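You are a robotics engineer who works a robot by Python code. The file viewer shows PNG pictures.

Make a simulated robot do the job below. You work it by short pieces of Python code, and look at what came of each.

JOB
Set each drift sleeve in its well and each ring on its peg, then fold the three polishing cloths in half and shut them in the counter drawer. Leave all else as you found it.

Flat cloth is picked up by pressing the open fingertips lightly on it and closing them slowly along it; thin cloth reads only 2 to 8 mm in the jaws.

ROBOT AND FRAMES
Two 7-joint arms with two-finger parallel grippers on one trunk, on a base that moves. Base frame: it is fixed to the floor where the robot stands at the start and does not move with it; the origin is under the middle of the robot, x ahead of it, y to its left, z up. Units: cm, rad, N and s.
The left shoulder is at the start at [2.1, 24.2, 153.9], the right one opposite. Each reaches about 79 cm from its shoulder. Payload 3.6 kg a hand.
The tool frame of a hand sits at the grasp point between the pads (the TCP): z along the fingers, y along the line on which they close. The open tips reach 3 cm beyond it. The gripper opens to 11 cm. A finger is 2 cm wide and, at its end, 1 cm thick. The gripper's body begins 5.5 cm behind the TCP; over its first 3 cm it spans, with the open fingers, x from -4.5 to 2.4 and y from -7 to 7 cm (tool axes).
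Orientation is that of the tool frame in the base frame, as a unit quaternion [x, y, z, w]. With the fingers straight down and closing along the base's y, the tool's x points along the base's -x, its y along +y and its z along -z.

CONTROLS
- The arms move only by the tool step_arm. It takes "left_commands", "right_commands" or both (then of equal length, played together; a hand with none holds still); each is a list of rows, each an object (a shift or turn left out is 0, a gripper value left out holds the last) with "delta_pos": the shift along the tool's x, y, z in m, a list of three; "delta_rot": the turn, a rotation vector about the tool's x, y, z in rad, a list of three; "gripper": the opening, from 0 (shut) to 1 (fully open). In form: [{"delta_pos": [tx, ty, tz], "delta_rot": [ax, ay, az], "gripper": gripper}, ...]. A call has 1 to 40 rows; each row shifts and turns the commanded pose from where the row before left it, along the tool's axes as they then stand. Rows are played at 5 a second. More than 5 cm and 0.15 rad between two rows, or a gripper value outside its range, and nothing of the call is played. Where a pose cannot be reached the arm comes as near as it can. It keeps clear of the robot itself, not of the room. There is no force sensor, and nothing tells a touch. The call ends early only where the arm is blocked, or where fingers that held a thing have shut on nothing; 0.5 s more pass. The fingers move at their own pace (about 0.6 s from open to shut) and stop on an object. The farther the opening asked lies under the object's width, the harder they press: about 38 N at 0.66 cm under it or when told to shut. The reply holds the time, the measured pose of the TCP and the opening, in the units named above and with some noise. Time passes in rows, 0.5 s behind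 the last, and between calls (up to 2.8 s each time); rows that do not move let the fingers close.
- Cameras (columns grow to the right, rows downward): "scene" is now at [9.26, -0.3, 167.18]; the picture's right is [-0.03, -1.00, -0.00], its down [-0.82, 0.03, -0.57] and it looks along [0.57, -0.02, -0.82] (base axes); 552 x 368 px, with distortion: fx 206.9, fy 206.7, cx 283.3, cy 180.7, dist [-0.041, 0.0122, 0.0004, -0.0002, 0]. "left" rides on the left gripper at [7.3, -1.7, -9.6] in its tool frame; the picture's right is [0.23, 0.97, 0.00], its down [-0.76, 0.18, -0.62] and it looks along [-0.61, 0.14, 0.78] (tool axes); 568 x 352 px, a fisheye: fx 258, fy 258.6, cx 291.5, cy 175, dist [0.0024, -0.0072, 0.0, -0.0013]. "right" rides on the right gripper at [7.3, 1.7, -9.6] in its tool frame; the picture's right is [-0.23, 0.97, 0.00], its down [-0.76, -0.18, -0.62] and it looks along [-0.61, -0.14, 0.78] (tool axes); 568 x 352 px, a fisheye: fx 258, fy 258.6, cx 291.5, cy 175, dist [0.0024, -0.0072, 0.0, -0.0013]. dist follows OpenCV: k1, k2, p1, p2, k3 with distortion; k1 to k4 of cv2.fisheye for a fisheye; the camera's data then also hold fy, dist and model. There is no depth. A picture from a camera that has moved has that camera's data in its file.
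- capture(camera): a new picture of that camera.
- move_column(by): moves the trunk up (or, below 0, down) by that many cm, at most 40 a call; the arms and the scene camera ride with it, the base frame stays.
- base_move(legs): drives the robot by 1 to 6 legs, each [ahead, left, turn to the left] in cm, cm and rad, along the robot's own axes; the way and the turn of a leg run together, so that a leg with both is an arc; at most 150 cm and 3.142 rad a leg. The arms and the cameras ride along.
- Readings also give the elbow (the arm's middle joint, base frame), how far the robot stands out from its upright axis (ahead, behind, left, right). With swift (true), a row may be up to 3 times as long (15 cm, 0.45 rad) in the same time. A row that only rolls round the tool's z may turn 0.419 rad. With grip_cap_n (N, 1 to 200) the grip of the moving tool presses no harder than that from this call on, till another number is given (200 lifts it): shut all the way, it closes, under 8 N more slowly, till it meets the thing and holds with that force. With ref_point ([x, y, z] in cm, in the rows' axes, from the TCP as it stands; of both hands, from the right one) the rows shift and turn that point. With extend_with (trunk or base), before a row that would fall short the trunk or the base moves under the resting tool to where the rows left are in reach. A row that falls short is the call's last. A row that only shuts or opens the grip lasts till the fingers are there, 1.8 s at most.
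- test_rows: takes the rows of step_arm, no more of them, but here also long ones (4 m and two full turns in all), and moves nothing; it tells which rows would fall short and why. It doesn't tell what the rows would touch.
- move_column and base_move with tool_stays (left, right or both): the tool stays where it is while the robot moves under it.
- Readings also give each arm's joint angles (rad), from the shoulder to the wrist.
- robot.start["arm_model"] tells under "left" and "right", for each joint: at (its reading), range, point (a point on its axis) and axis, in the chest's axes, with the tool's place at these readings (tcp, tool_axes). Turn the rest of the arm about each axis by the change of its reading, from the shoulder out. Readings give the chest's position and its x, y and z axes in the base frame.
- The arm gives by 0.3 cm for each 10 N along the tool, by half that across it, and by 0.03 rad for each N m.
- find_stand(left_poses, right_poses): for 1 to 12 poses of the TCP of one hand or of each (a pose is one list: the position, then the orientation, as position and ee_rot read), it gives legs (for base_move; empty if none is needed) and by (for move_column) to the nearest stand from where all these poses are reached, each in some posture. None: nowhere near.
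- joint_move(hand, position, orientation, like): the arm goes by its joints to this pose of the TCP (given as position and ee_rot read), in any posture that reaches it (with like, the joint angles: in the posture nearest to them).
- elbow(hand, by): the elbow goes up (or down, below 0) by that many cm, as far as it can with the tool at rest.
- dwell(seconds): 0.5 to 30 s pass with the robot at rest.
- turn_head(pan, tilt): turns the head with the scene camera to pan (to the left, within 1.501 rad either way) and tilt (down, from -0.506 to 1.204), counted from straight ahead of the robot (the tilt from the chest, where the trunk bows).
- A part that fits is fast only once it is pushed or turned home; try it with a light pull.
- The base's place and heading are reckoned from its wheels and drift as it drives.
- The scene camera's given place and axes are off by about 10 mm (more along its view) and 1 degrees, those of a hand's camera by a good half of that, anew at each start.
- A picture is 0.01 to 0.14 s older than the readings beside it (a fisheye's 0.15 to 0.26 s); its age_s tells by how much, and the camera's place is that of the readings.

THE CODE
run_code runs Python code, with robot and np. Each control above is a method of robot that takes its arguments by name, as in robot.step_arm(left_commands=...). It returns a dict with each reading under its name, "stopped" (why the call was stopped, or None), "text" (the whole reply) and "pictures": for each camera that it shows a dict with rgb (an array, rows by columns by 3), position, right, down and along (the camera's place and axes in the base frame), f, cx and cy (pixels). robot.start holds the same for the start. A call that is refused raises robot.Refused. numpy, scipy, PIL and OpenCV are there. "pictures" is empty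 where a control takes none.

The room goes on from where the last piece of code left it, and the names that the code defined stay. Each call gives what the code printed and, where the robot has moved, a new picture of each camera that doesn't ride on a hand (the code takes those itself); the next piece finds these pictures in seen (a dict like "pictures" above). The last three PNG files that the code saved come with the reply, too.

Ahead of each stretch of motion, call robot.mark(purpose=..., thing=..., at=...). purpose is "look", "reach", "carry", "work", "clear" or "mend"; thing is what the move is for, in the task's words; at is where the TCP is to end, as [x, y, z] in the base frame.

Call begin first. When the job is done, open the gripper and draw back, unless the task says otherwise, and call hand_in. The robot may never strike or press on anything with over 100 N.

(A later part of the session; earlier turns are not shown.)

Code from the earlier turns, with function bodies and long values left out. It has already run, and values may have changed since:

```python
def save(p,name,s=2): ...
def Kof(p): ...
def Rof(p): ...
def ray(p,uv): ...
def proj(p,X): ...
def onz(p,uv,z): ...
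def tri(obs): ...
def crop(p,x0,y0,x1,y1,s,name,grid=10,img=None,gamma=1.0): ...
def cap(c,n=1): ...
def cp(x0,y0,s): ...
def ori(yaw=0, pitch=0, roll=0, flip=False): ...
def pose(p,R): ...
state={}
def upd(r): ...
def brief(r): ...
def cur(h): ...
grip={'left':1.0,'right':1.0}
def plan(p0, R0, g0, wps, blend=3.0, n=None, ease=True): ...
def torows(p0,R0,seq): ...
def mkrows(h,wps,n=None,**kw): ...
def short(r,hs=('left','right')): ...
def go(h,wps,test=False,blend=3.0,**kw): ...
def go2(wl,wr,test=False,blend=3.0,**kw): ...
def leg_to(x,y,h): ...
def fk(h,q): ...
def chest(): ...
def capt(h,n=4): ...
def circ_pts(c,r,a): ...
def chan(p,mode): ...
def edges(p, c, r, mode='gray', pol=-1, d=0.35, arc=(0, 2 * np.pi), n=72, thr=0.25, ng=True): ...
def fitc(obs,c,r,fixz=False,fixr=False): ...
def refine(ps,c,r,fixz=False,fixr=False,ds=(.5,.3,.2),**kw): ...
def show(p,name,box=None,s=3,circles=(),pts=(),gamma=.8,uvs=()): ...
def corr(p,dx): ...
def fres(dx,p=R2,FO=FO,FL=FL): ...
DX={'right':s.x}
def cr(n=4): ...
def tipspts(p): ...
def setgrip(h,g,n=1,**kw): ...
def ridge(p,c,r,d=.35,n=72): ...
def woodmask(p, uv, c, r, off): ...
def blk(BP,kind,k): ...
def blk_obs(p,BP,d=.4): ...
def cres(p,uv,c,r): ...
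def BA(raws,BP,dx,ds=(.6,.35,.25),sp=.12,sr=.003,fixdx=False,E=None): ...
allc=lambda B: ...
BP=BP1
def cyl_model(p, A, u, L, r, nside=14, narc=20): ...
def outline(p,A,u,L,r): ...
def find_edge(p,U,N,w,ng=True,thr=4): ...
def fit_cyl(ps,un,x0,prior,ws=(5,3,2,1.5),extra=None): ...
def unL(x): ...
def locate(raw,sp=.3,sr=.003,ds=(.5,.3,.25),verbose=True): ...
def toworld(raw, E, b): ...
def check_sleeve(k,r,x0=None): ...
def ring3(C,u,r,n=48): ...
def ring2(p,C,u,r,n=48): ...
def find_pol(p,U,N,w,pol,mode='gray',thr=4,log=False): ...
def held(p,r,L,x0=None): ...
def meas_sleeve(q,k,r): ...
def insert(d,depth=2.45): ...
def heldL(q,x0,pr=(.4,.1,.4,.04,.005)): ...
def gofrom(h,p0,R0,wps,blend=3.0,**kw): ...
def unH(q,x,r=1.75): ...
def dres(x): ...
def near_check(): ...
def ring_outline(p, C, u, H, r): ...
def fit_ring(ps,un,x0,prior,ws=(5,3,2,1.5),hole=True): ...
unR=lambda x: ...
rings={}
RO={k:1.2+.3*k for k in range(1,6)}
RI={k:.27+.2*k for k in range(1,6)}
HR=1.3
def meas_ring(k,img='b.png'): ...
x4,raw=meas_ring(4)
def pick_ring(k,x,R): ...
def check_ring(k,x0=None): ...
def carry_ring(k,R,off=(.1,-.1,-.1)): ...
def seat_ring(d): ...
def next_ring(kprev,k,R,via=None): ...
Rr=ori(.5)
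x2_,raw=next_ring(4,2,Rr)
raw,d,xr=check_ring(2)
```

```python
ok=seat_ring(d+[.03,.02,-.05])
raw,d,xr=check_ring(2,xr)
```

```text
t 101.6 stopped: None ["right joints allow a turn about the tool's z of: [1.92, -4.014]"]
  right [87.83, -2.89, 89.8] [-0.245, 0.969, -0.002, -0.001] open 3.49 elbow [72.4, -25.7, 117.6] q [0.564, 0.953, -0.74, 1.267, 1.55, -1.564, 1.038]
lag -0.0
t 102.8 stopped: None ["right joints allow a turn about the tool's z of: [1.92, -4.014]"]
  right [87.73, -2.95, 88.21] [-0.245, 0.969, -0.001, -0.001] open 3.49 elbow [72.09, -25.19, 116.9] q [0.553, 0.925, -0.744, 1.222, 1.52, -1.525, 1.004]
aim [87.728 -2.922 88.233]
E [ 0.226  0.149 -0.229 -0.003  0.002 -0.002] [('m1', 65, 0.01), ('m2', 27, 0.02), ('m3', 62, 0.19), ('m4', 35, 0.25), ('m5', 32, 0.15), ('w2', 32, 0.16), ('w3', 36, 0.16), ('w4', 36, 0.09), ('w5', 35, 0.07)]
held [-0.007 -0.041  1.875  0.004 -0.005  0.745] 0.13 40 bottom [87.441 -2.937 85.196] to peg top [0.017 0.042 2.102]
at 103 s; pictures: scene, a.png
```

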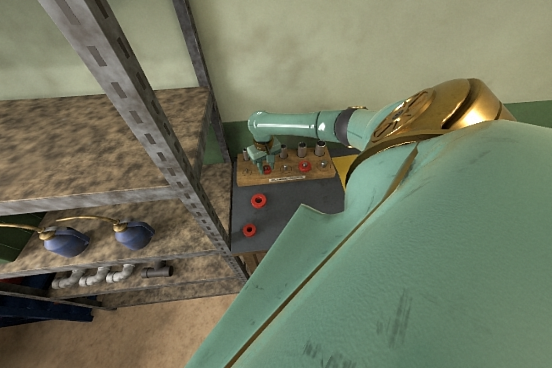

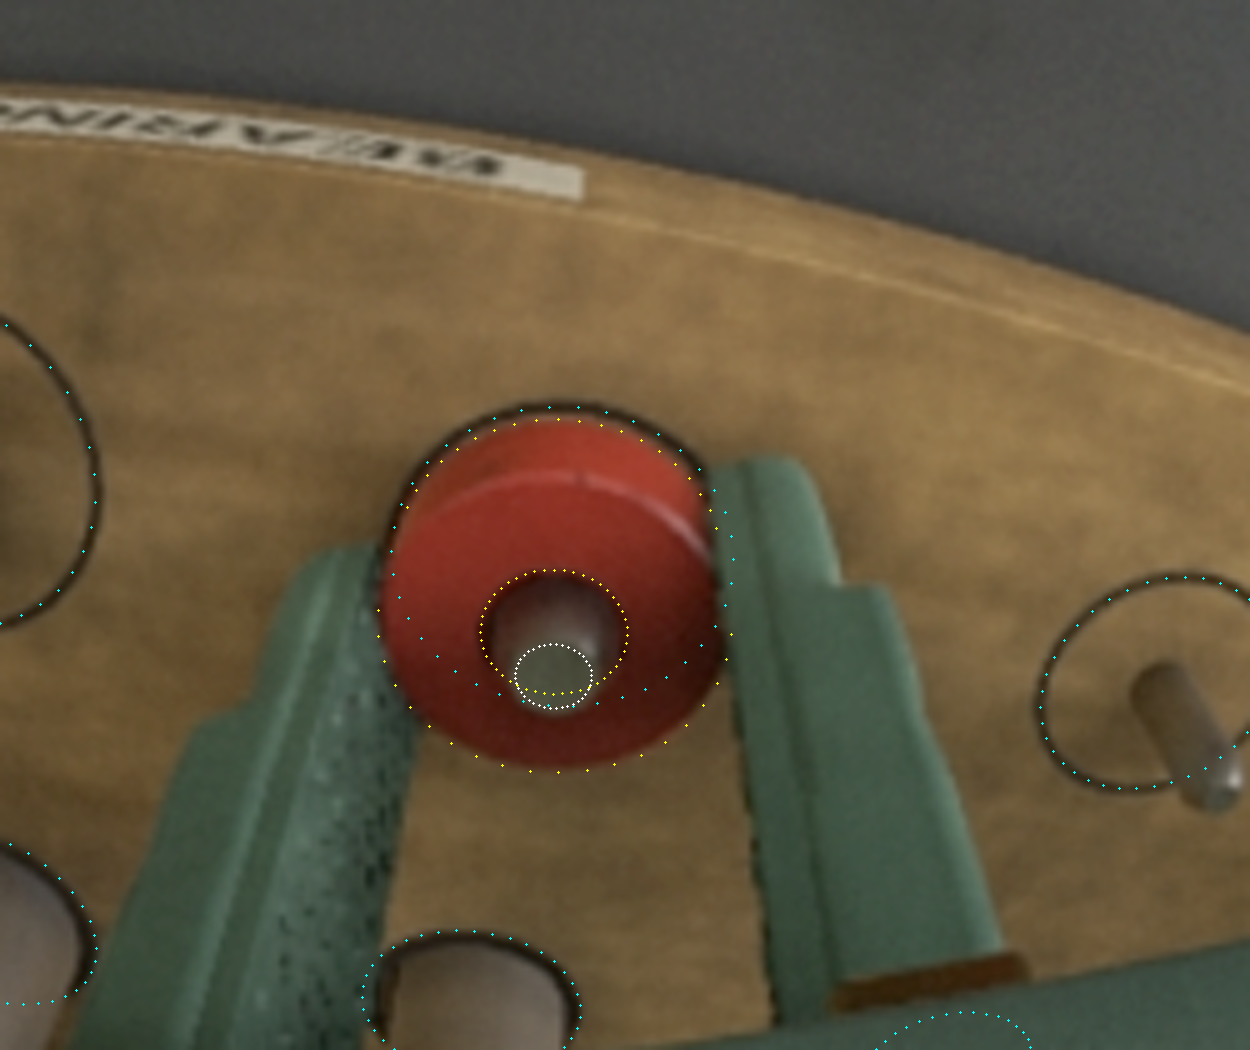

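```python
x5_,raw=next_ring(2,5,Rr)
assert np.linalg.norm(x5_[:2]-rings[5][:2])<.9 and abs(x5_[2]-83.15)<.3
pick_ring(5,x5_,Rr)
carry_ring(5,Rr,off=(.2,-.12,-.1))
raw,d,xr=check_ring(5)
```

```text
t 103.4 stopped: None ["right joints allow a turn about the tool's z of: [1.92, -4.014]"]
  right [87.76, -2.91, 88.17] [-0.245, 0.969, -0.002, -0.001] open 4.58 elbow [72.09, -25.19, 116.9] q [0.555, 0.922, -0.744, 1.216, 1.518, -1.525, 1.002]
t 105.4 stopped: None ["right joints allow a turn about the tool's z of: [1.571, -4.363]"]
  right [75.3, 0.21, 89.05] [-0.248, 0.969, 0.003, 0.0] open 7.3 elbow [71.19, -27.4, 116.3] q [0.45, 0.956, -0.838, 1.695, 1.429, -1.593, 1.48]
ring 5 [75.537  0.223 83.008  1.271  2.699  1.285] 0.13 71
t 106.6 stopped: None ["right joints allow a turn about the tool's z of: [1.571, -4.363]"]
  right [75.58, 0.25, 84.9] [-0.248, 0.969, -0.002, -0.001] open 7.3 elbow [70.0, -26.1, 114.29] q [0.429, 0.878, -0.852, 1.553, 1.347, -1.508, 1.388]
t 107.9 stopped: None ["right joints allow a turn about the tool's z of: [1.571, -4.363]"]
  right [75.57, 0.22, 84.88] [-0.248, 0.969, -0.002, -0.001] open 5.31 elbow [70.0, -26.1, 114.29] q [0.429, 0.88, -0.852, 1.553, 1.347, -1.506, 1.388]
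t 110.5 stopped: None ["right joints allow a turn about the tool's z of: [2.443, -3.491]"]
  right [89.07, -25.75, 91.21] [-0.247, 0.969, 0.0, 0.002] open 5.31 elbow [72.32, -37.51, 130.8] q [0.03, 1.546, -0.792, 1.426, 1.916, -0.888, 0.492]
E [ 0.292  0.268 -0.028 -0.006 -0.001  0.004] [('m1', 56, 0.1), ('m2', 14, 0.12), ('m3', 61, 0.12), ('m4', 25, 0.17), ('m5', 32, 0.19), ('w1', 54, 0.17), ('w3', 17, 0.18), ('w5', 26, 0.22)]
held [-0.009 -0.074  1.93  -0.005  0.003  1.298] 0.14 66 bottom [ 88.725 -25.663  87.95 ] to peg top [ 0.117  0.098 -0.652]
at 111 s; pictures: scene, b.png, a.png
```

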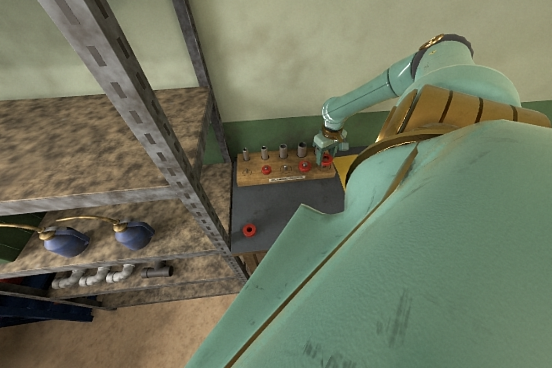

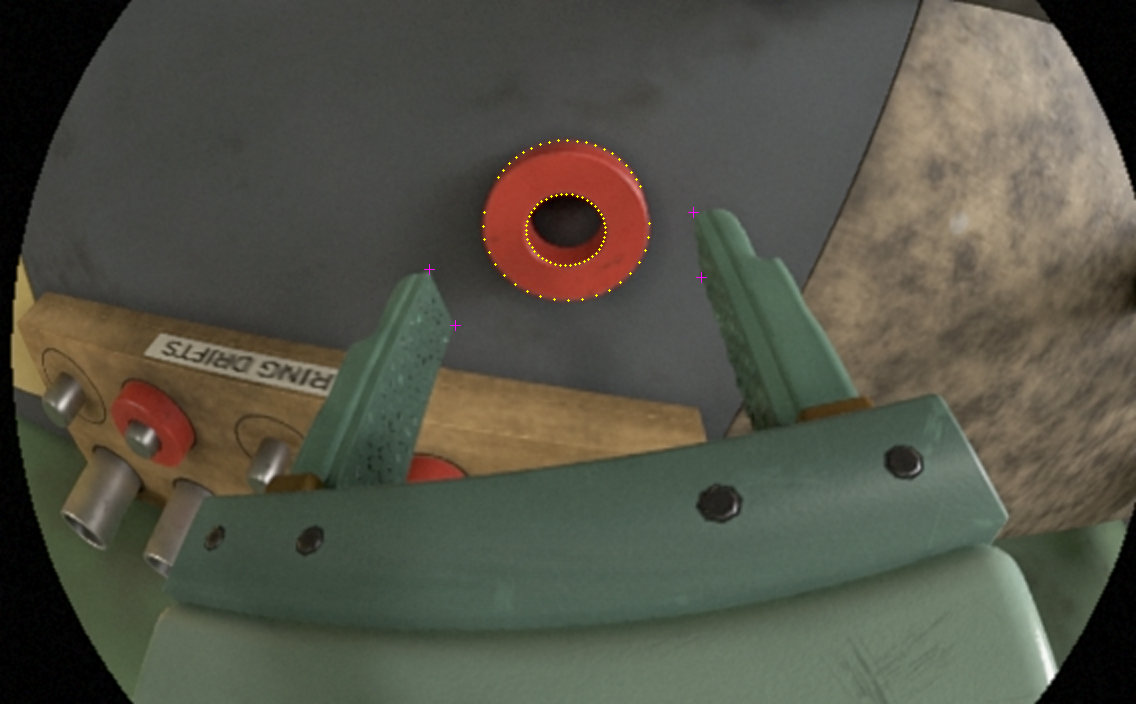

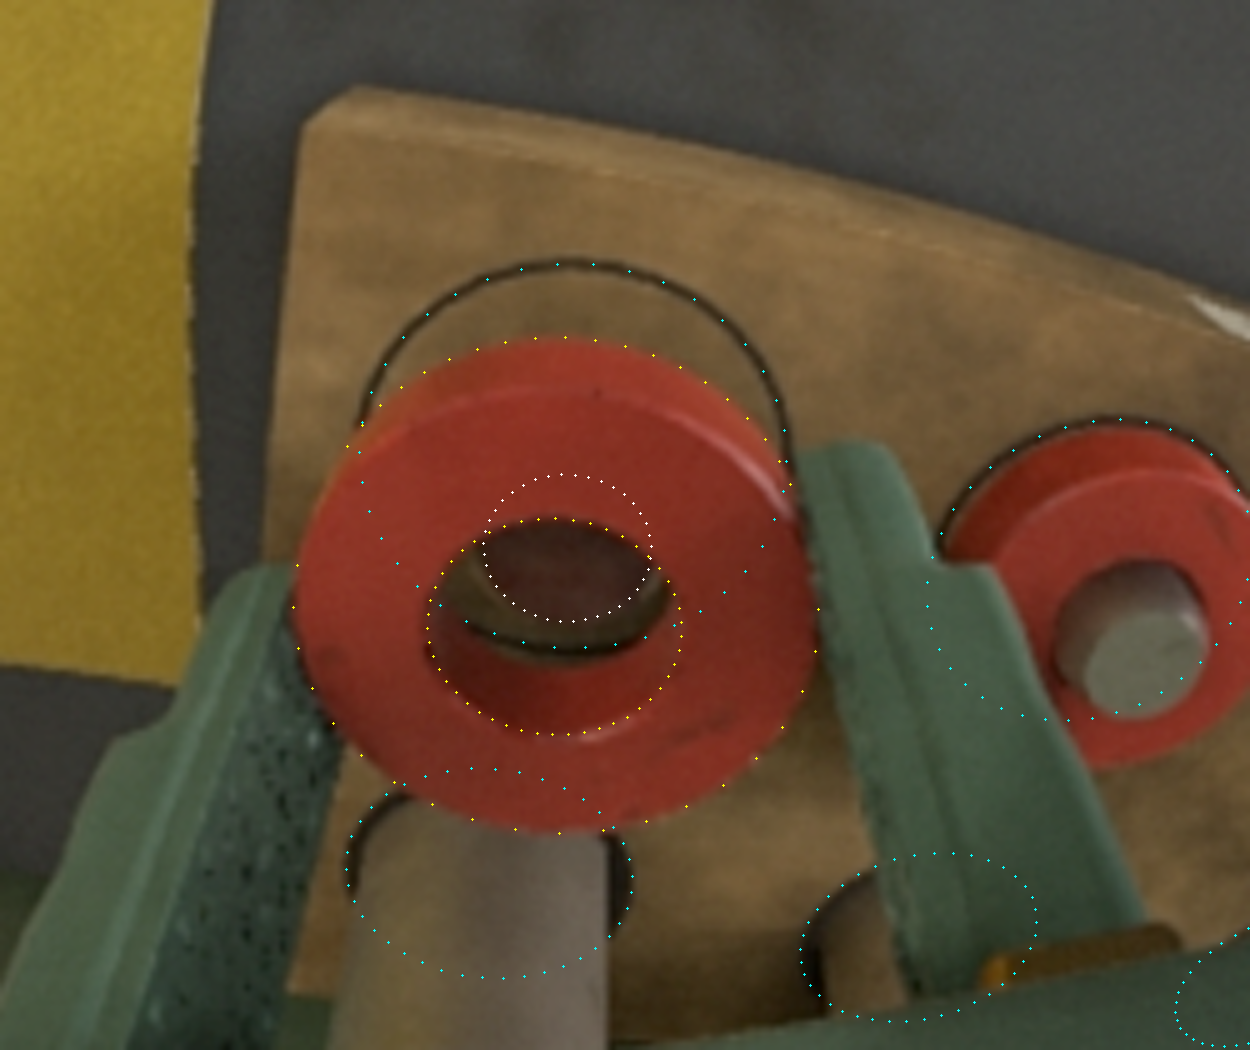

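```python
ok=seat_ring(d+[.02,.0,-.08])
raw,d,xr=check_ring(5,xr)
```

```text
t 111.9 stopped: None ["right joints allow a turn about the tool's z of: [2.443, -3.491]"]
  right [89.14, -25.61, 89.87] [-0.247, 0.969, 0.0, 0.002] open 5.31 elbow [72.1, -37.41, 129.3] q [0.04, 1.497, -0.787, 1.388, 1.888, -0.901, 0.49]
lag 0.04
t 113.1 stopped: None ["right joints allow a turn about the tool's z of: [2.443, -3.491]"]
  right [89.19, -25.61, 88.3] [-0.247, 0.969, 0.0, 0.002] open 5.31 elbow [72.01, -37.21, 127.59] q [0.052, 1.442, -0.785, 1.335, 1.861, -0.911, 0.48]
aim [ 89.207 -25.652  88.258]
E [ 0.25   0.136 -0.08  -0.007 -0.     0.004] [('m1', 48, 0.1), ('m3', 54, 0.1), ('m4', 22, 0.18), ('m5', 27, 0.03), ('w1', 56, 0.19), ('w2', 15, 0.16), ('w5', 37, 0.16)]
held [ 0.013 -0.033  1.856  0.019  0.006  1.361] 0.16 60 bottom [ 88.859 -25.595  85.159] to peg top [-0.017  0.031  2.139]
at 113 s; pictures: scene, a.png
```

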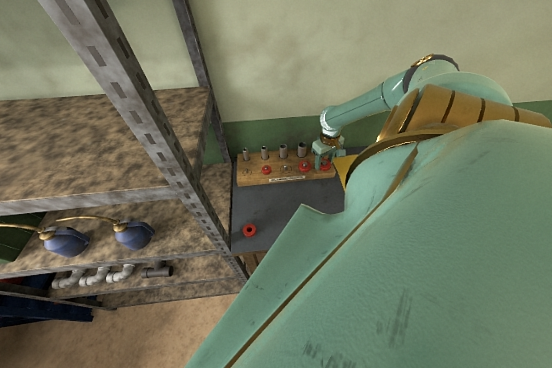

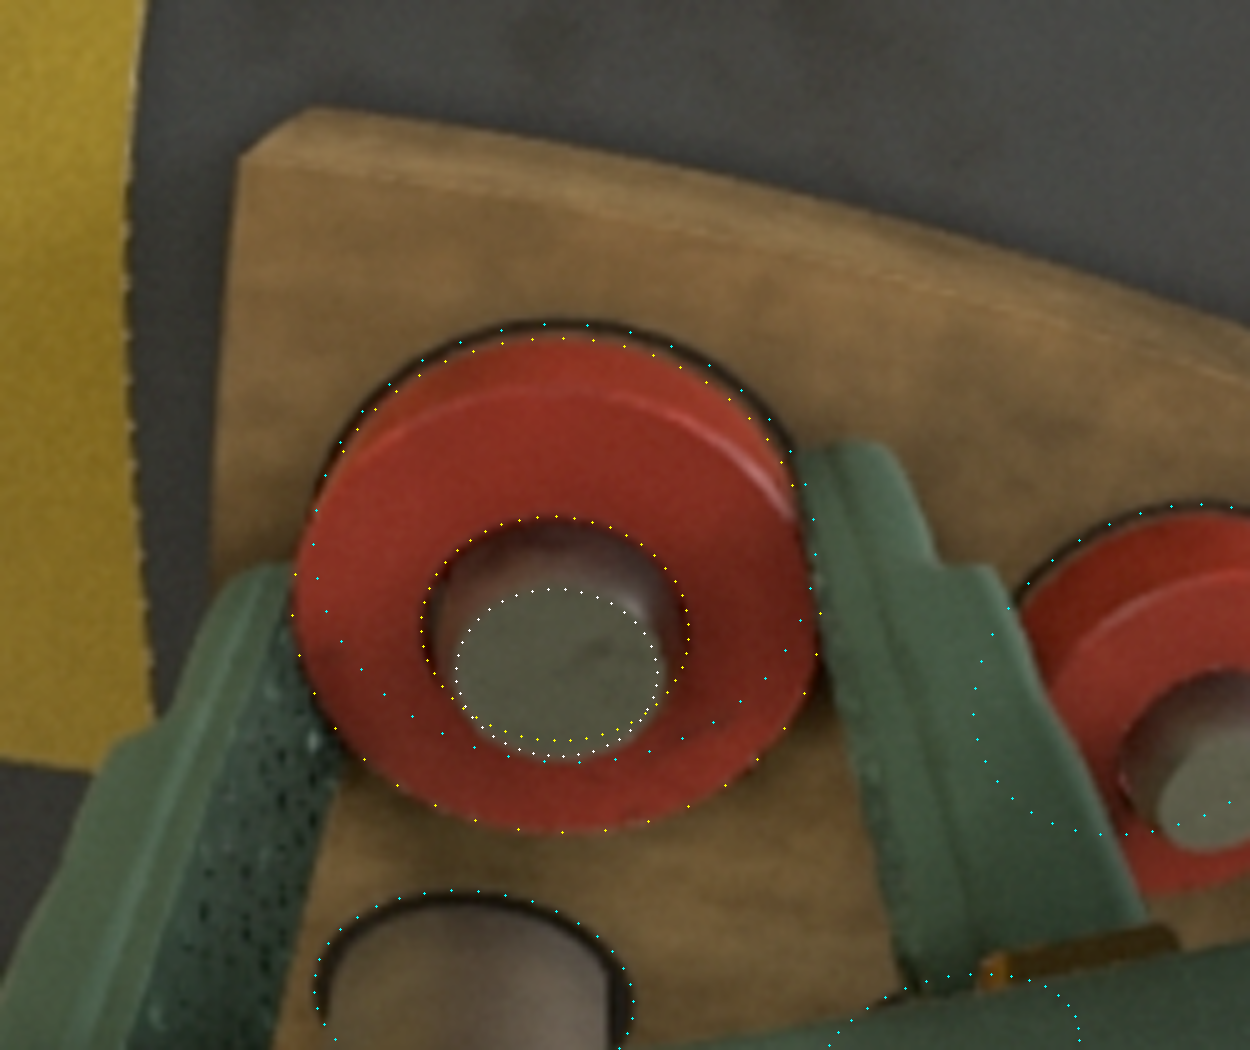

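```python
x1_,raw=next_ring(5,1,ori(.3))
assert np.linalg.norm(x1_[:2]-rings[1][:2])<.9 and abs(x1_[2]-83.15)<.3
pick_ring(1,x1_,ori(.3))
carry_ring(1,ori(.062),off=(.3,-.05,-.25))
raw,d,xr=check_ring(1)
```

```text
t 113.6 stopped: None ["right joints allow a turn about the tool's z of: [2.443, -3.491]"]
  right [89.2, -25.59, 88.27] [-0.246, 0.969, 0.0, 0.002] open 6.4 elbow [71.99, -37.12, 127.6] q [0.054, 1.44, -0.785, 1.335, 1.859, -0.913, 0.48]
t 116.0 stopped: None ["right joints allow a turn about the tool's z of: [0.873, -5.061]"]
  right [63.46, -20.82, 89.11] [-0.15, 0.989, 0.001, 0.0] open 4.9 elbow [71.6, -38.3, 129.7] q [-0.113, 1.531, -1.019, 2.26, 0.803, -0.944, 2.033]
ring 1 [ 63.131 -20.671  83.076   1.284   1.499   0.482] 0.12 72
t 117.1 stopped: None ["right joints allow a turn about the tool's z of: [1.047, -5.061]"]
  right [63.12, -20.72, 85.07] [-0.15, 0.989, 0.002, -0.001] open 4.9 elbow [70.6, -38.5, 125.81] q [-0.119, 1.401, -1.03, 2.131, 0.768, -0.939, 1.988]
t 117.9 stopped: stopped in row 1 (right hand): the arm was blocked; the commanded pose is now the measured one ["right joints allow a turn about the tool's z of: [1.047, -5.061]", 'stopped in row 1 (right hand): the arm was blocked; the commanded pose is now the measured one']
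  right [63.15, -20.7, 85.07] [-0.15, 0.989, 0.002, -0.001] open 4.38 elbow [70.6, -38.5, 125.81] q [-0.119, 1.401, -1.03, 2.131, 0.768, -0.941, 1.988]
Traceback (most recent call last):
  File "code62", line 4, in <module>
    pick_ring(1,x1_,ori(.3))
    ~~~~~~~~~^^^^^^^^^^^^^^^
  File "code56", line 6, in pick_ring
    assert abs(state['right_opening']-2*RO[k])<.4
           ^^^^^^^^^^^^^^^^^^^^^^^^^^^^^^^^^^^^^^
AssertionError
at 118 s; pictures: scene, b.png
```

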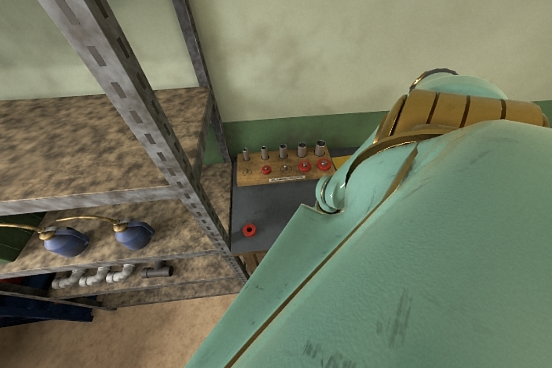

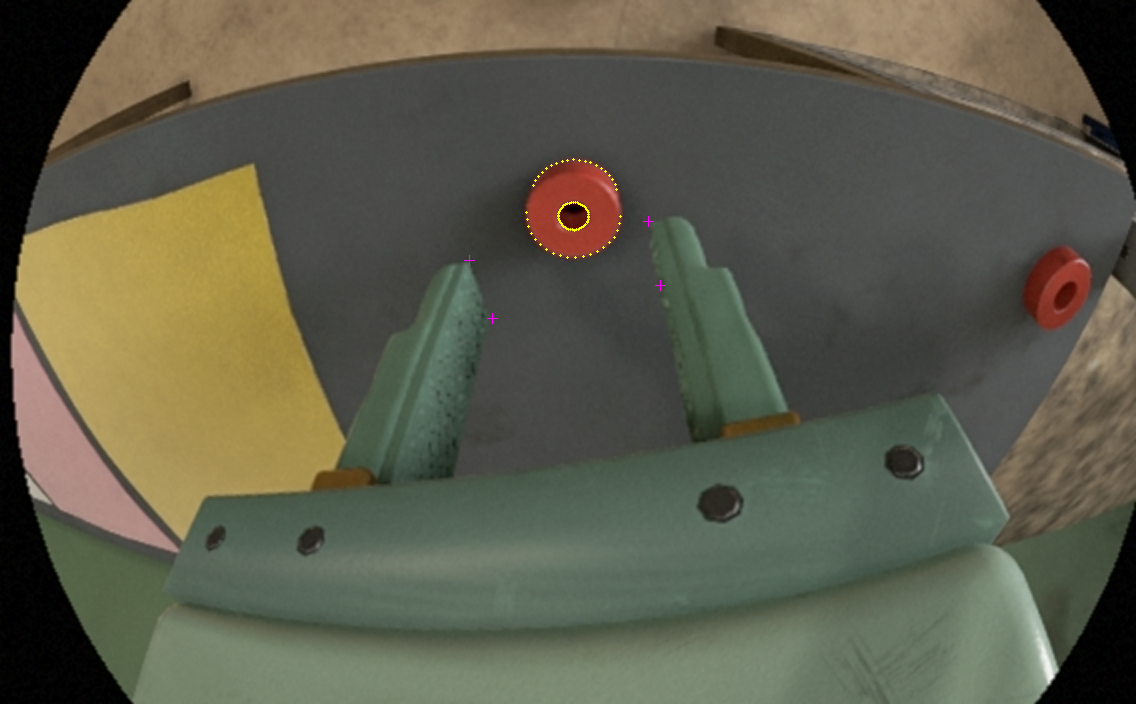

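```python
x1b,raw=meas_ring(1);q=corr(raw,DX['right'])
show(q,'a.png',box=(170,20,420,230),s=5,pts=tipspts(q));print(robot.capture(camera='right')['text'])
```

```text
ring 1 [ 63.581 -20.791  83.176   1.282   1.5     0.488] 0.12 69
taken
at 118 s; pictures: b.png, a.png
```

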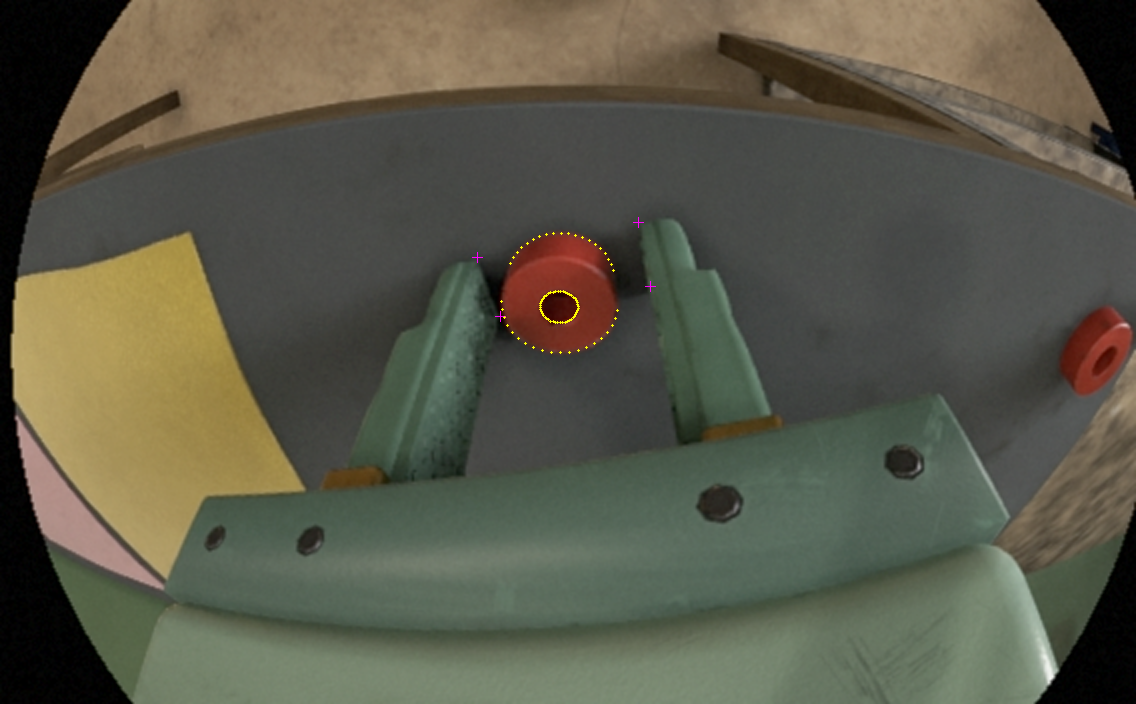

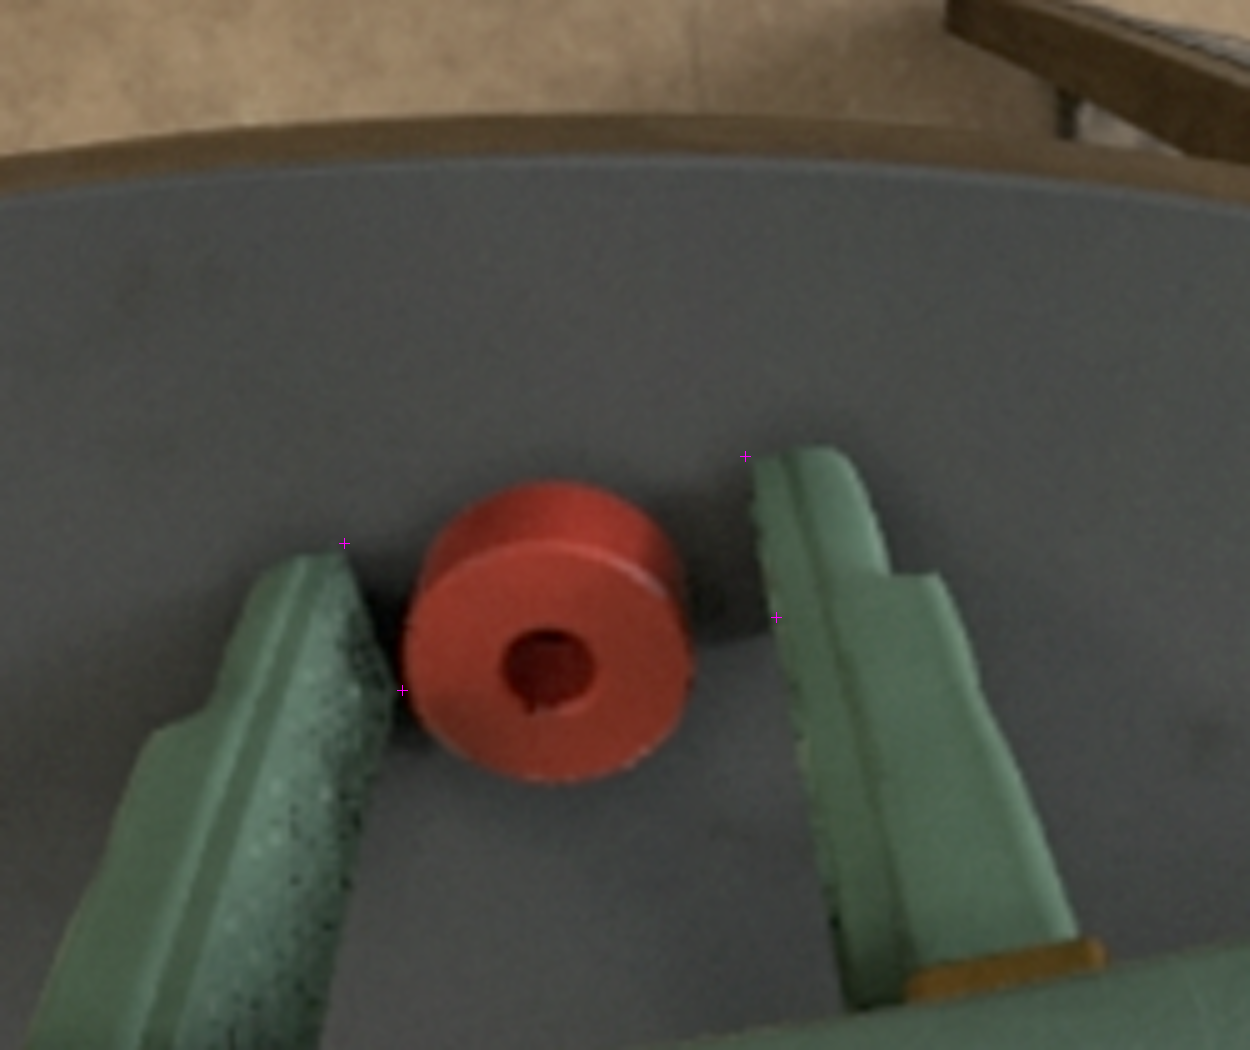

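```python
grip['right']=state['right_opening']/11
robot.mark(purpose='mend',thing='ring (3.0 cm)',at=[63.5,-20.8,85.15])
go('right',[dict(p=[63.5,-20.78,85.15],R=ori(.3),t=1)])
setgrip('right',0,grip_cap_n=20)
raw=capt('right',2);show(corr(raw,DX['right']),'a.png',box=(170,20,420,230),s=4)
```

```text
t 118.3 stopped: None ["right joints allow a turn about the tool's z of: [1.047, -5.061]"]
  right [63.43, -20.79, 85.14] [-0.15, 0.989, 0.002, -0.001] open 4.38 elbow [70.61, -38.48, 126.0] q [-0.119, 1.408, -1.03, 2.128, 0.773, -0.93, 1.977]
t 119.5 stopped: None ["right joints allow a turn about the tool's z of: [1.047, -5.061]"]
  right [63.51, -20.78, 85.19] [-0.15, 0.989, 0.002, -0.001] open 2.88 elbow [70.68, -38.5, 126.09] q [-0.117, 1.412, -1.028, 2.129, 0.778, -0.93, 1.976]
at 120 s; pictures: scene, a.png
```

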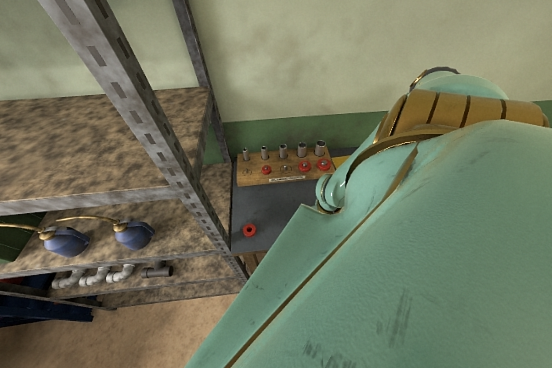

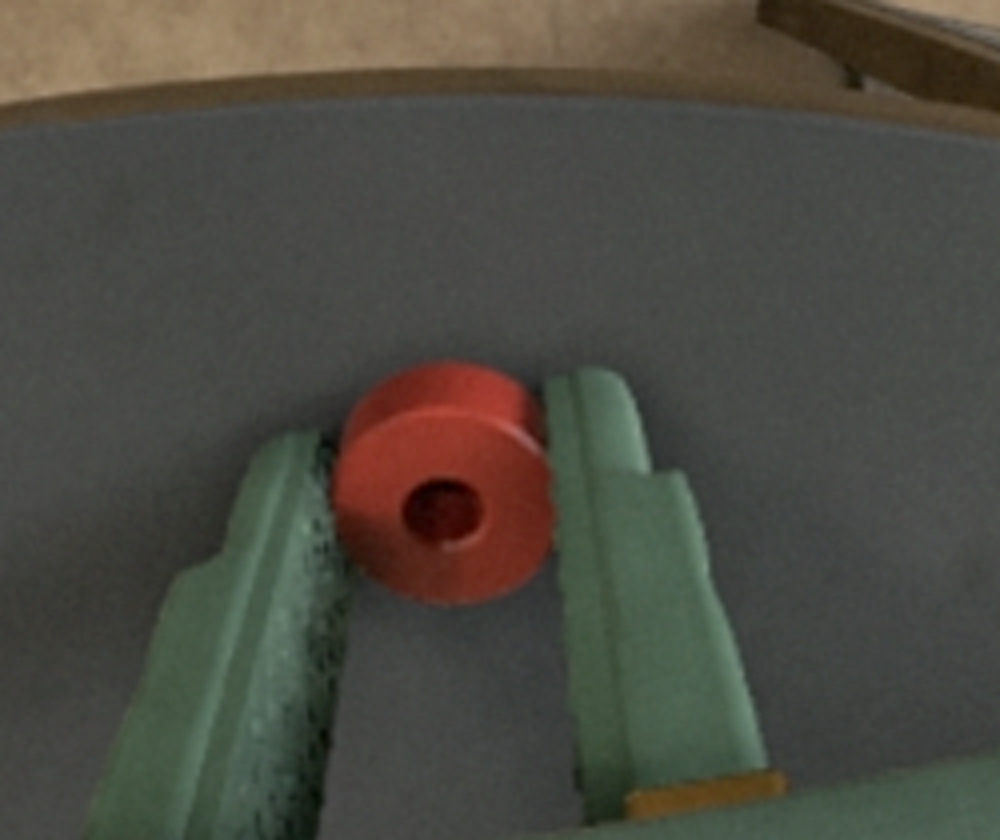

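```python
carry_ring(1,ori(.062),off=(.15,-.05,-.15))
raw,d,xr=check_ring(1,np.array([-.1,-.04,2.0,0,0,RI[1]]))
```

```text
t 122.6 stopped: None ["right joints allow a turn about the tool's z of: [1.396, -4.538]"]
  right [87.11, 4.6, 91.09] [-0.032, 0.999, -0.001, 0.001] open 2.88 elbow [72.3, -19.38, 116.69] q [0.737, 0.78, -0.792, 1.14, 1.513, -1.672, 1.548]
E [ 0.265  0.084 -0.287 -0.     0.001 -0.004] [('m1', 40, 0.02), ('m2', 41, 0.14), ('m3', 61, 0.11), ('m4', 27, 0.22), ('m5', 15, 0.08), ('w1', 27, 0.25), ('w3', 39, 0.12), ('w4', 39, 0.09), ('w5', 33, 0.16)]
held [-0.182 -0.087  2.103 -0.011 -0.001  0.511] 0.13 58 bottom [87.043  4.614 87.917] to peg top [-0.047  0.048 -0.619]
at 123 s; pictures: scene, a.png
```

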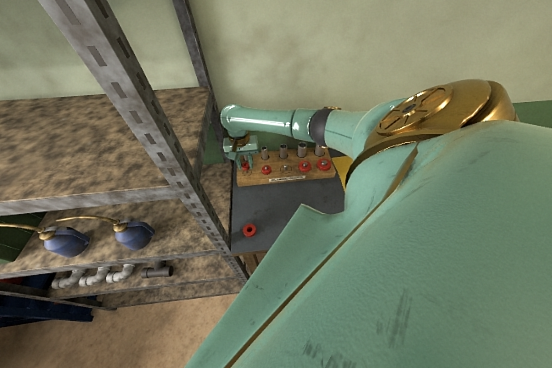

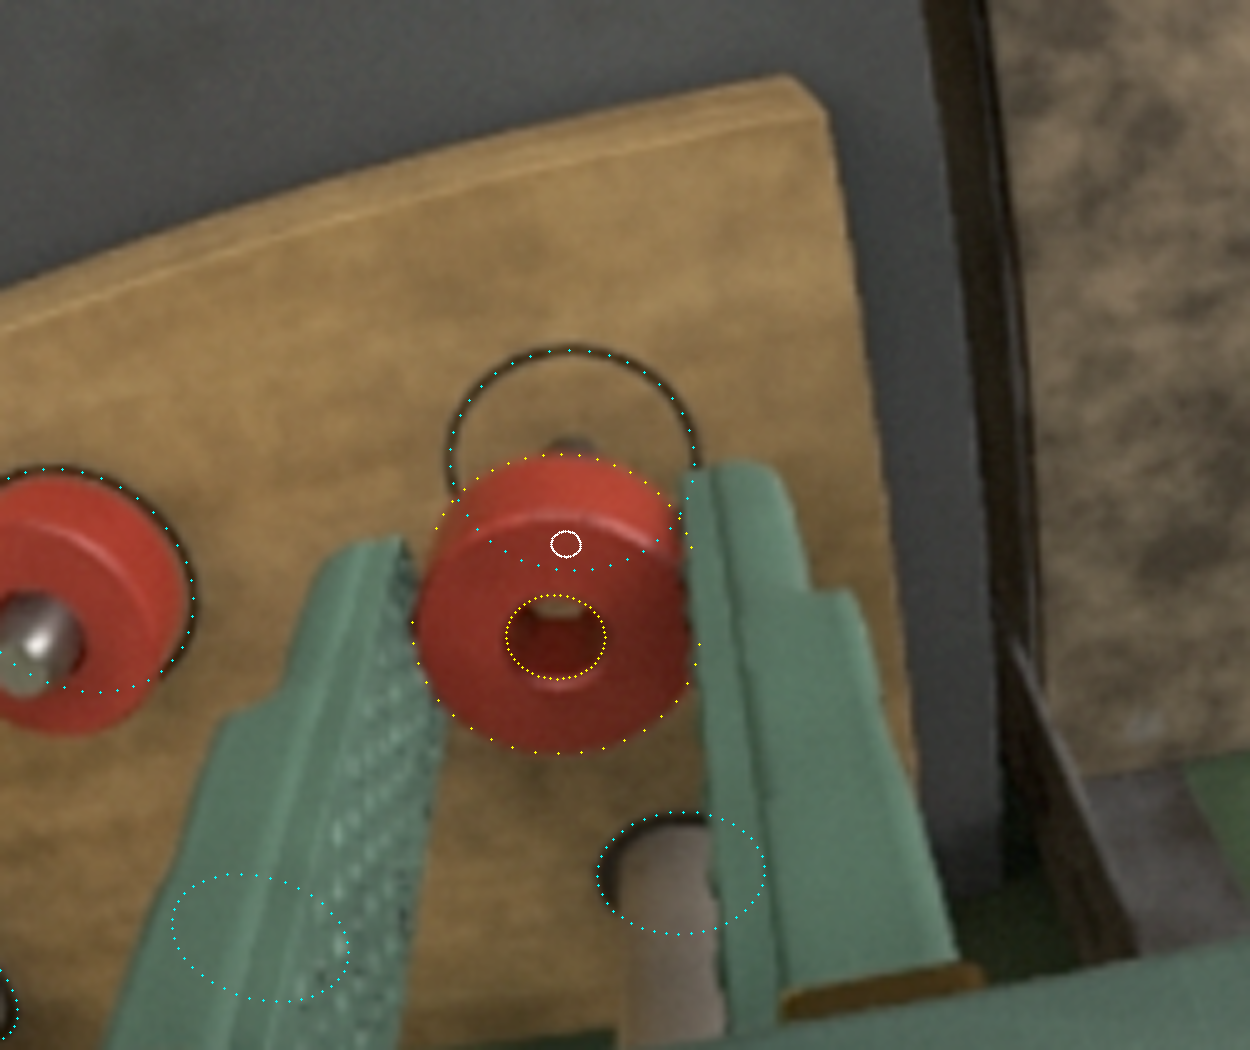

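```python
ok=seat_ring(d+[.04,.0,-.08])
raw,d,xr=check_ring(1,xr)
```

```text
t 123.9 stopped: None ["right joints allow a turn about the tool's z of: [1.396, -4.538]"]
  right [87.17, 4.69, 89.72] [-0.032, 0.999, -0.002, 0.001] open 2.88 elbow [71.9, -18.81, 116.2] q [0.733, 0.752, -0.796, 1.087, 1.484, -1.634, 1.511]
lag -0.02
t 124.9 stopped: None ["right joints allow a turn about the tool's z of: [1.571, -4.363]"]
  right [87.14, 4.63, 88.15] [-0.032, 0.999, -0.002, 0.002] open 2.88 elbow [71.49, -18.19, 115.7] q [0.724, 0.726, -0.799, 1.035, 1.452, -1.585, 1.47]
aim [87.103  4.648 88.171]
E [ 0.225  0.113 -0.401 -0.001  0.    -0.004] [('m1', 25, 0.01), ('m2', 41, 0.01), ('m3', 61, 0.11), ('m4', 26, 0.14), ('m5', 17, 0.09), ('w1', 28, 0.17), ('w3', 40, 0.12), ('w4', 35, 0.13), ('w5', 36, 0.16)]
held [-0.148 -0.052  2.02   0.023  0.001  0.56 ] 0.13 54 bottom [87.046  4.713 85.179] to peg top [-0.05  -0.052  2.119]
at 125 s; pictures: scene, a.png
```

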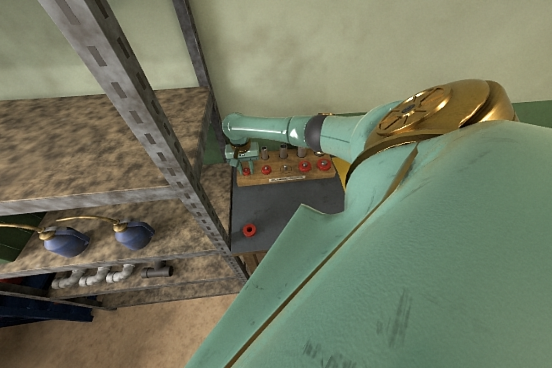

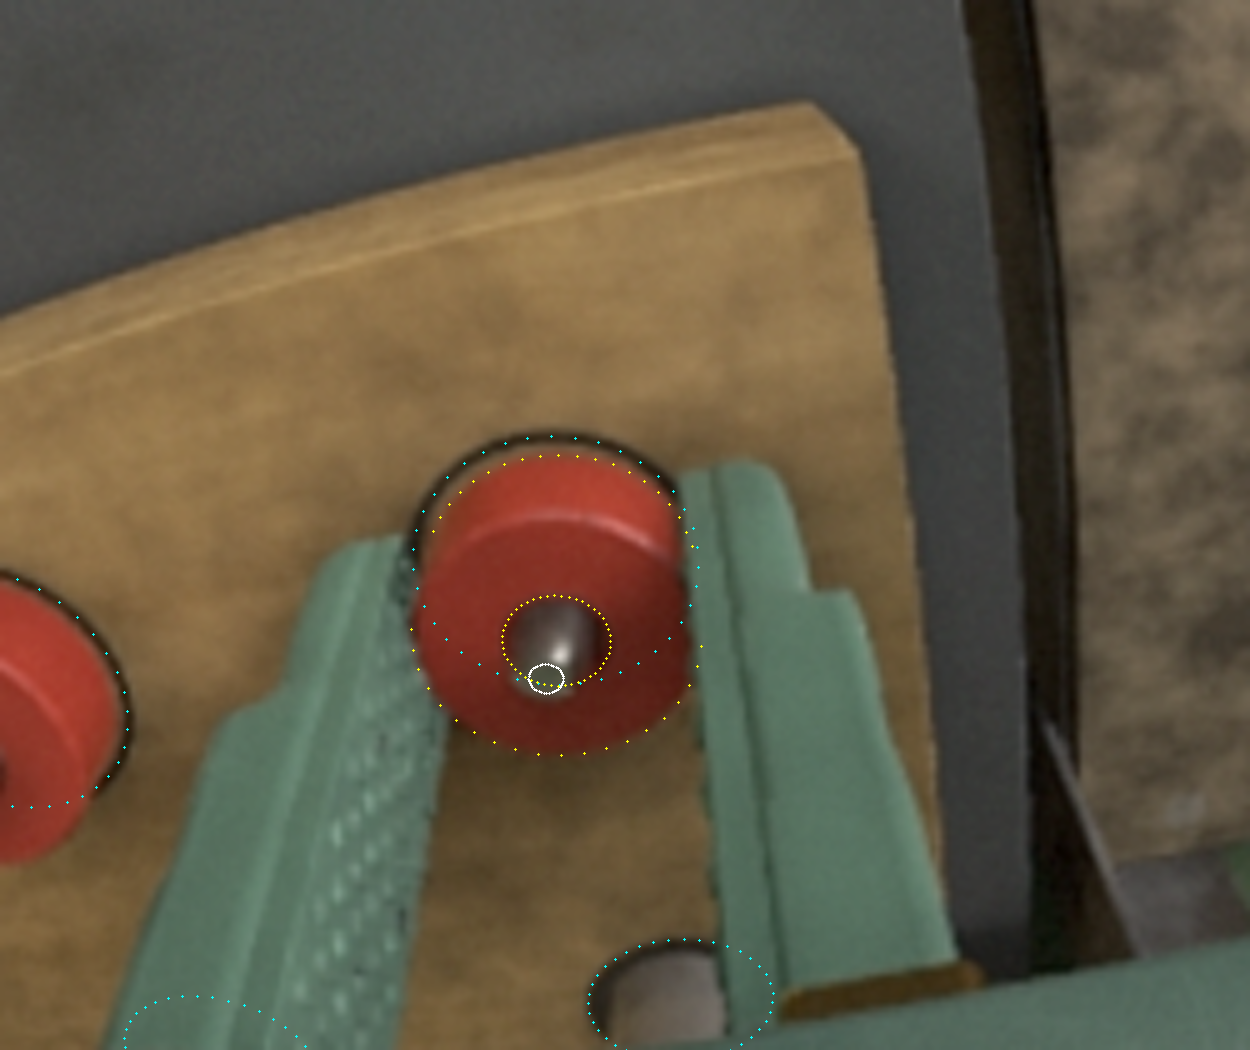

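```python
Rr=ori(1.6)
p0,_=cur('right')
robot.mark(purpose='clear',thing='ring (3.0 cm)',at=[87.1,4.5,92])
setgrip('right',4.0/11)
robot.mark(purpose='reach',thing='ring (4.2 cm)',at=[63.6,2.9,85.1])
p0,_=cur('right')
go('right',[dict(p=[p0[0],p0[1],92.2],v=2.5,b=1.8),dict(p=[80,0,92],R=ori(.5),b=4,w=.14),dict(p=[67.5,.5,91.5],R=Rr,g=6/11,b=3,w=.14),dict(p=[63.6,2.8,89],v=2.5)])
x3_,raw=meas_ring(3)
```

```text
t 125.5 stopped: None ["right joints allow a turn about the tool's z of: [1.571, -4.363]"]
  right [87.15, 4.67, 88.2] [-0.032, 0.999, -0.002, 0.002] open 3.97 elbow [71.49, -18.19, 115.7] q [0.726, 0.726, -0.799, 1.033, 1.452, -1.587, 1.47]
t 129.2 stopped: None ["right joints allow a turn about the tool's z of: [2.269, -3.84]"]
  right [63.55, 2.83, 89.03] [0.716, -0.698, -0.001, 0.001] open 5.98 elbow [69.68, -24.9, 113.59] q [0.464, 0.841, -1.007, 1.932, 1.33, -1.744, 0.801]
ring 3 [64.067  3.262 82.9    1.29   2.099  0.873] 0.12 72
at 129 s; pictures: scene, b.png
```

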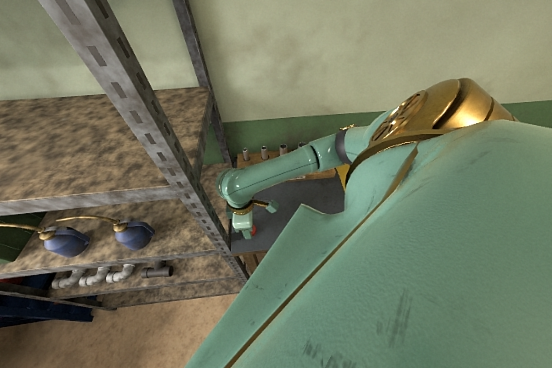

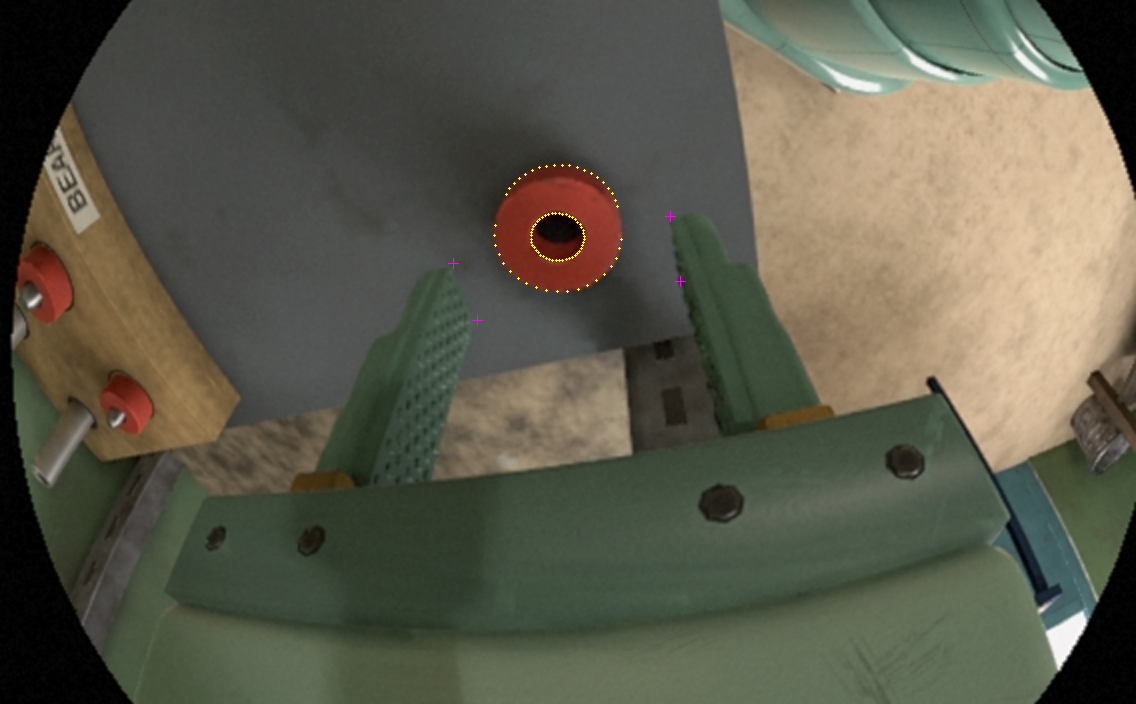

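```python
x3_[2]+=.08
pick_ring(3,x3_,Rr)
carry_ring(3,ori(1.3),off=(.15,-.0,-.1))
raw,d,xr=check_ring(3,np.array([0,-.04,2.0,0,0,RI[3]]))
```

```text
t 130.2 stopped: None ["right joints allow a turn about the tool's z of: [2.967, -3.84]"]
  right [64.11, 3.27, 84.87] [0.716, -0.698, -0.001, 0.001] open 5.98 elbow [68.4, -24.22, 112.0] q [0.433, 0.778, -1.018, 1.78, 1.232, -1.625, 0.684]
t 131.4 stopped: None ["right joints allow a turn about the tool's z of: [2.967, -3.84]"]
  right [64.12, 3.3, 84.9] [0.716, -0.698, -0.001, 0.002] open 4.1 elbow [68.4, -24.22, 112.0] q [0.435, 0.778, -1.018, 1.782, 1.236, -1.627, 0.684]
t 134.0 stopped: None ["right joints allow a turn about the tool's z of: [2.793, -3.142]"]
  right [88.09, -10.39, 91.28] [-0.608, 0.794, -0.002, 0.004] open 4.1 elbow [72.92, -32.09, 122.29] q [0.422, 1.206, -0.773, 1.436, 1.644, -1.379, 0.157]
E [ 0.029  0.336 -0.073 -0.002 -0.     0.001] [('m3', 47, 0.18), ('m4', 15, 1.03), ('w2', 36, 0.12), ('w3', 29, 0.15), ('w4', 43, 0.16), ('w5', 15, 0.13)]
held [ 0.07  -0.073  1.93  -0.001 -0.007  0.897] 0.24 63 bottom [ 87.83  -10.404  88.069] to peg top [ 0.089 -0.048 -0.772]
at 134 s; pictures: scene, a.png
```

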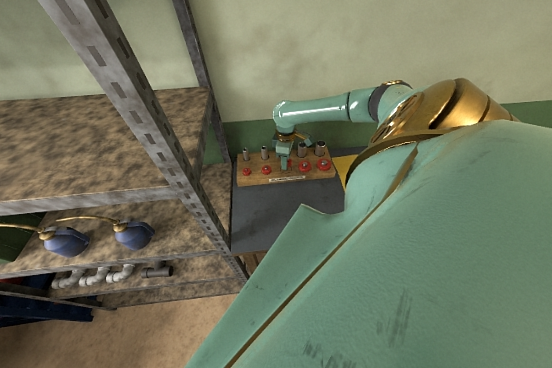

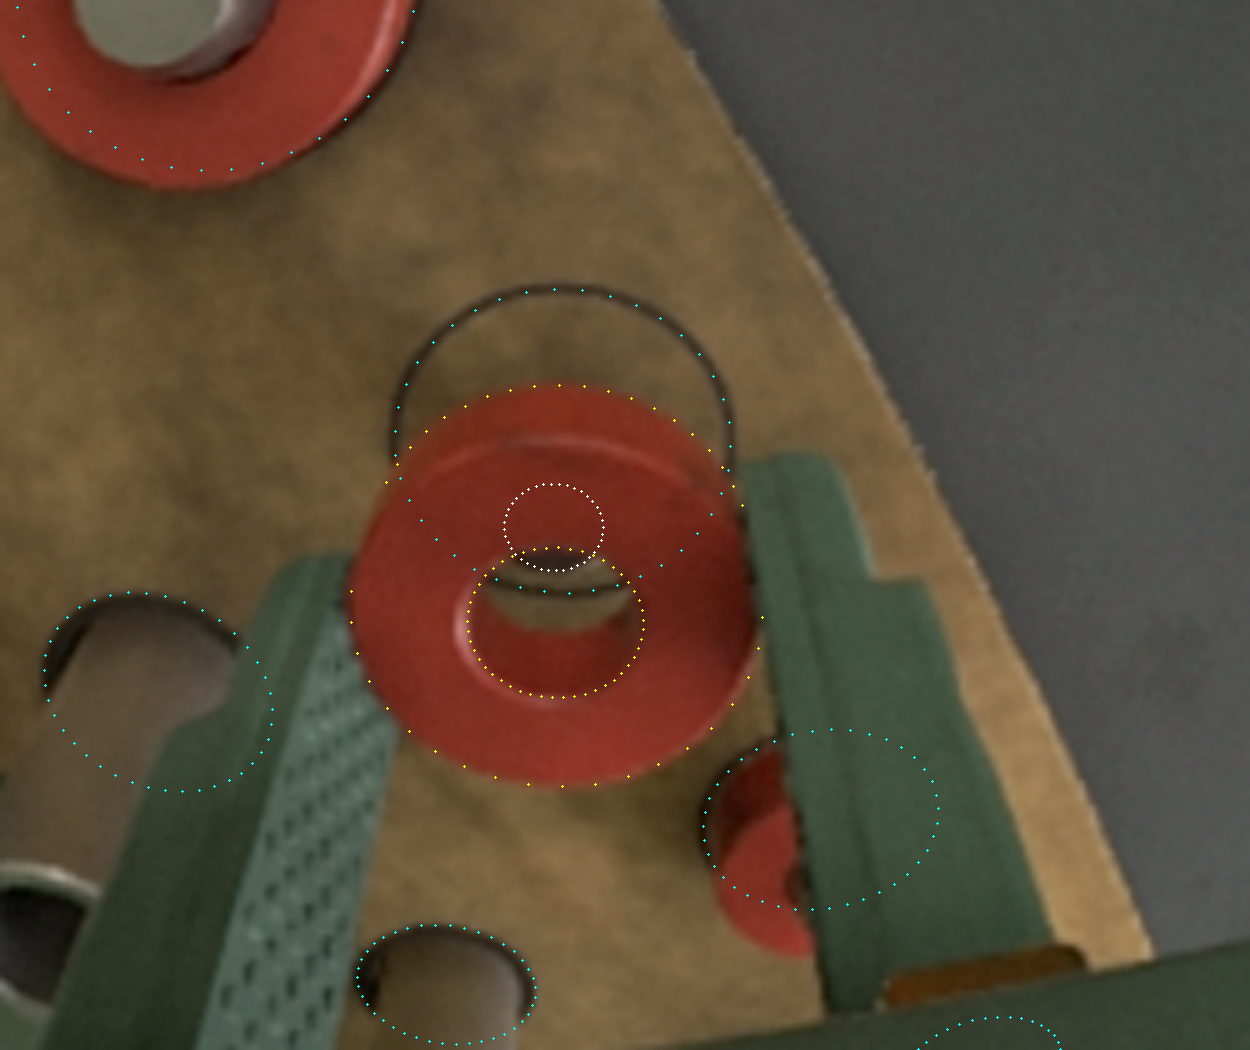

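```python
ok=seat_ring(d+[0,.02,-.08])
raw,d,xr=check_ring(3,xr)
```

```text
t 135.5 stopped: None ["right joints allow a turn about the tool's z of: [2.793, -3.142]"]
  right [88.19, -10.36, 89.83] [-0.608, 0.794, -0.002, 0.004] open 4.1 elbow [72.7, -31.6, 121.28] q [0.419, 1.171, -0.778, 1.389, 1.62, -1.356, 0.129]
lag 0.05
t 136.7 stopped: None ["right joints allow a turn about the tool's z of: [2.793, -2.967]"]
  right [88.21, -10.36, 88.28] [-0.608, 0.794, -0.002, 0.004] open 4.1 elbow [72.41, -31.0, 120.39] q [0.414, 1.136, -0.784, 1.342, 1.593, -1.33, 0.101]
aim [ 88.179 -10.418  88.208]
E [ 0.096  0.306 -0.085 -0.003 -0.002  0.001] [('m3', 18, 0.21), ('m4', 13, 1.02), ('w2', 18, 0.12), ('w3', 26, 0.16), ('w4', 41, 0.2), ('w5', 15, 0.13)]
held [ 0.109 -0.072  1.856  0.019  0.003  0.968] 0.14 58 bottom [ 87.925 -10.485  85.163] to peg top [-0.006  0.033  2.134]
at 137 s; pictures: scene, a.png
```

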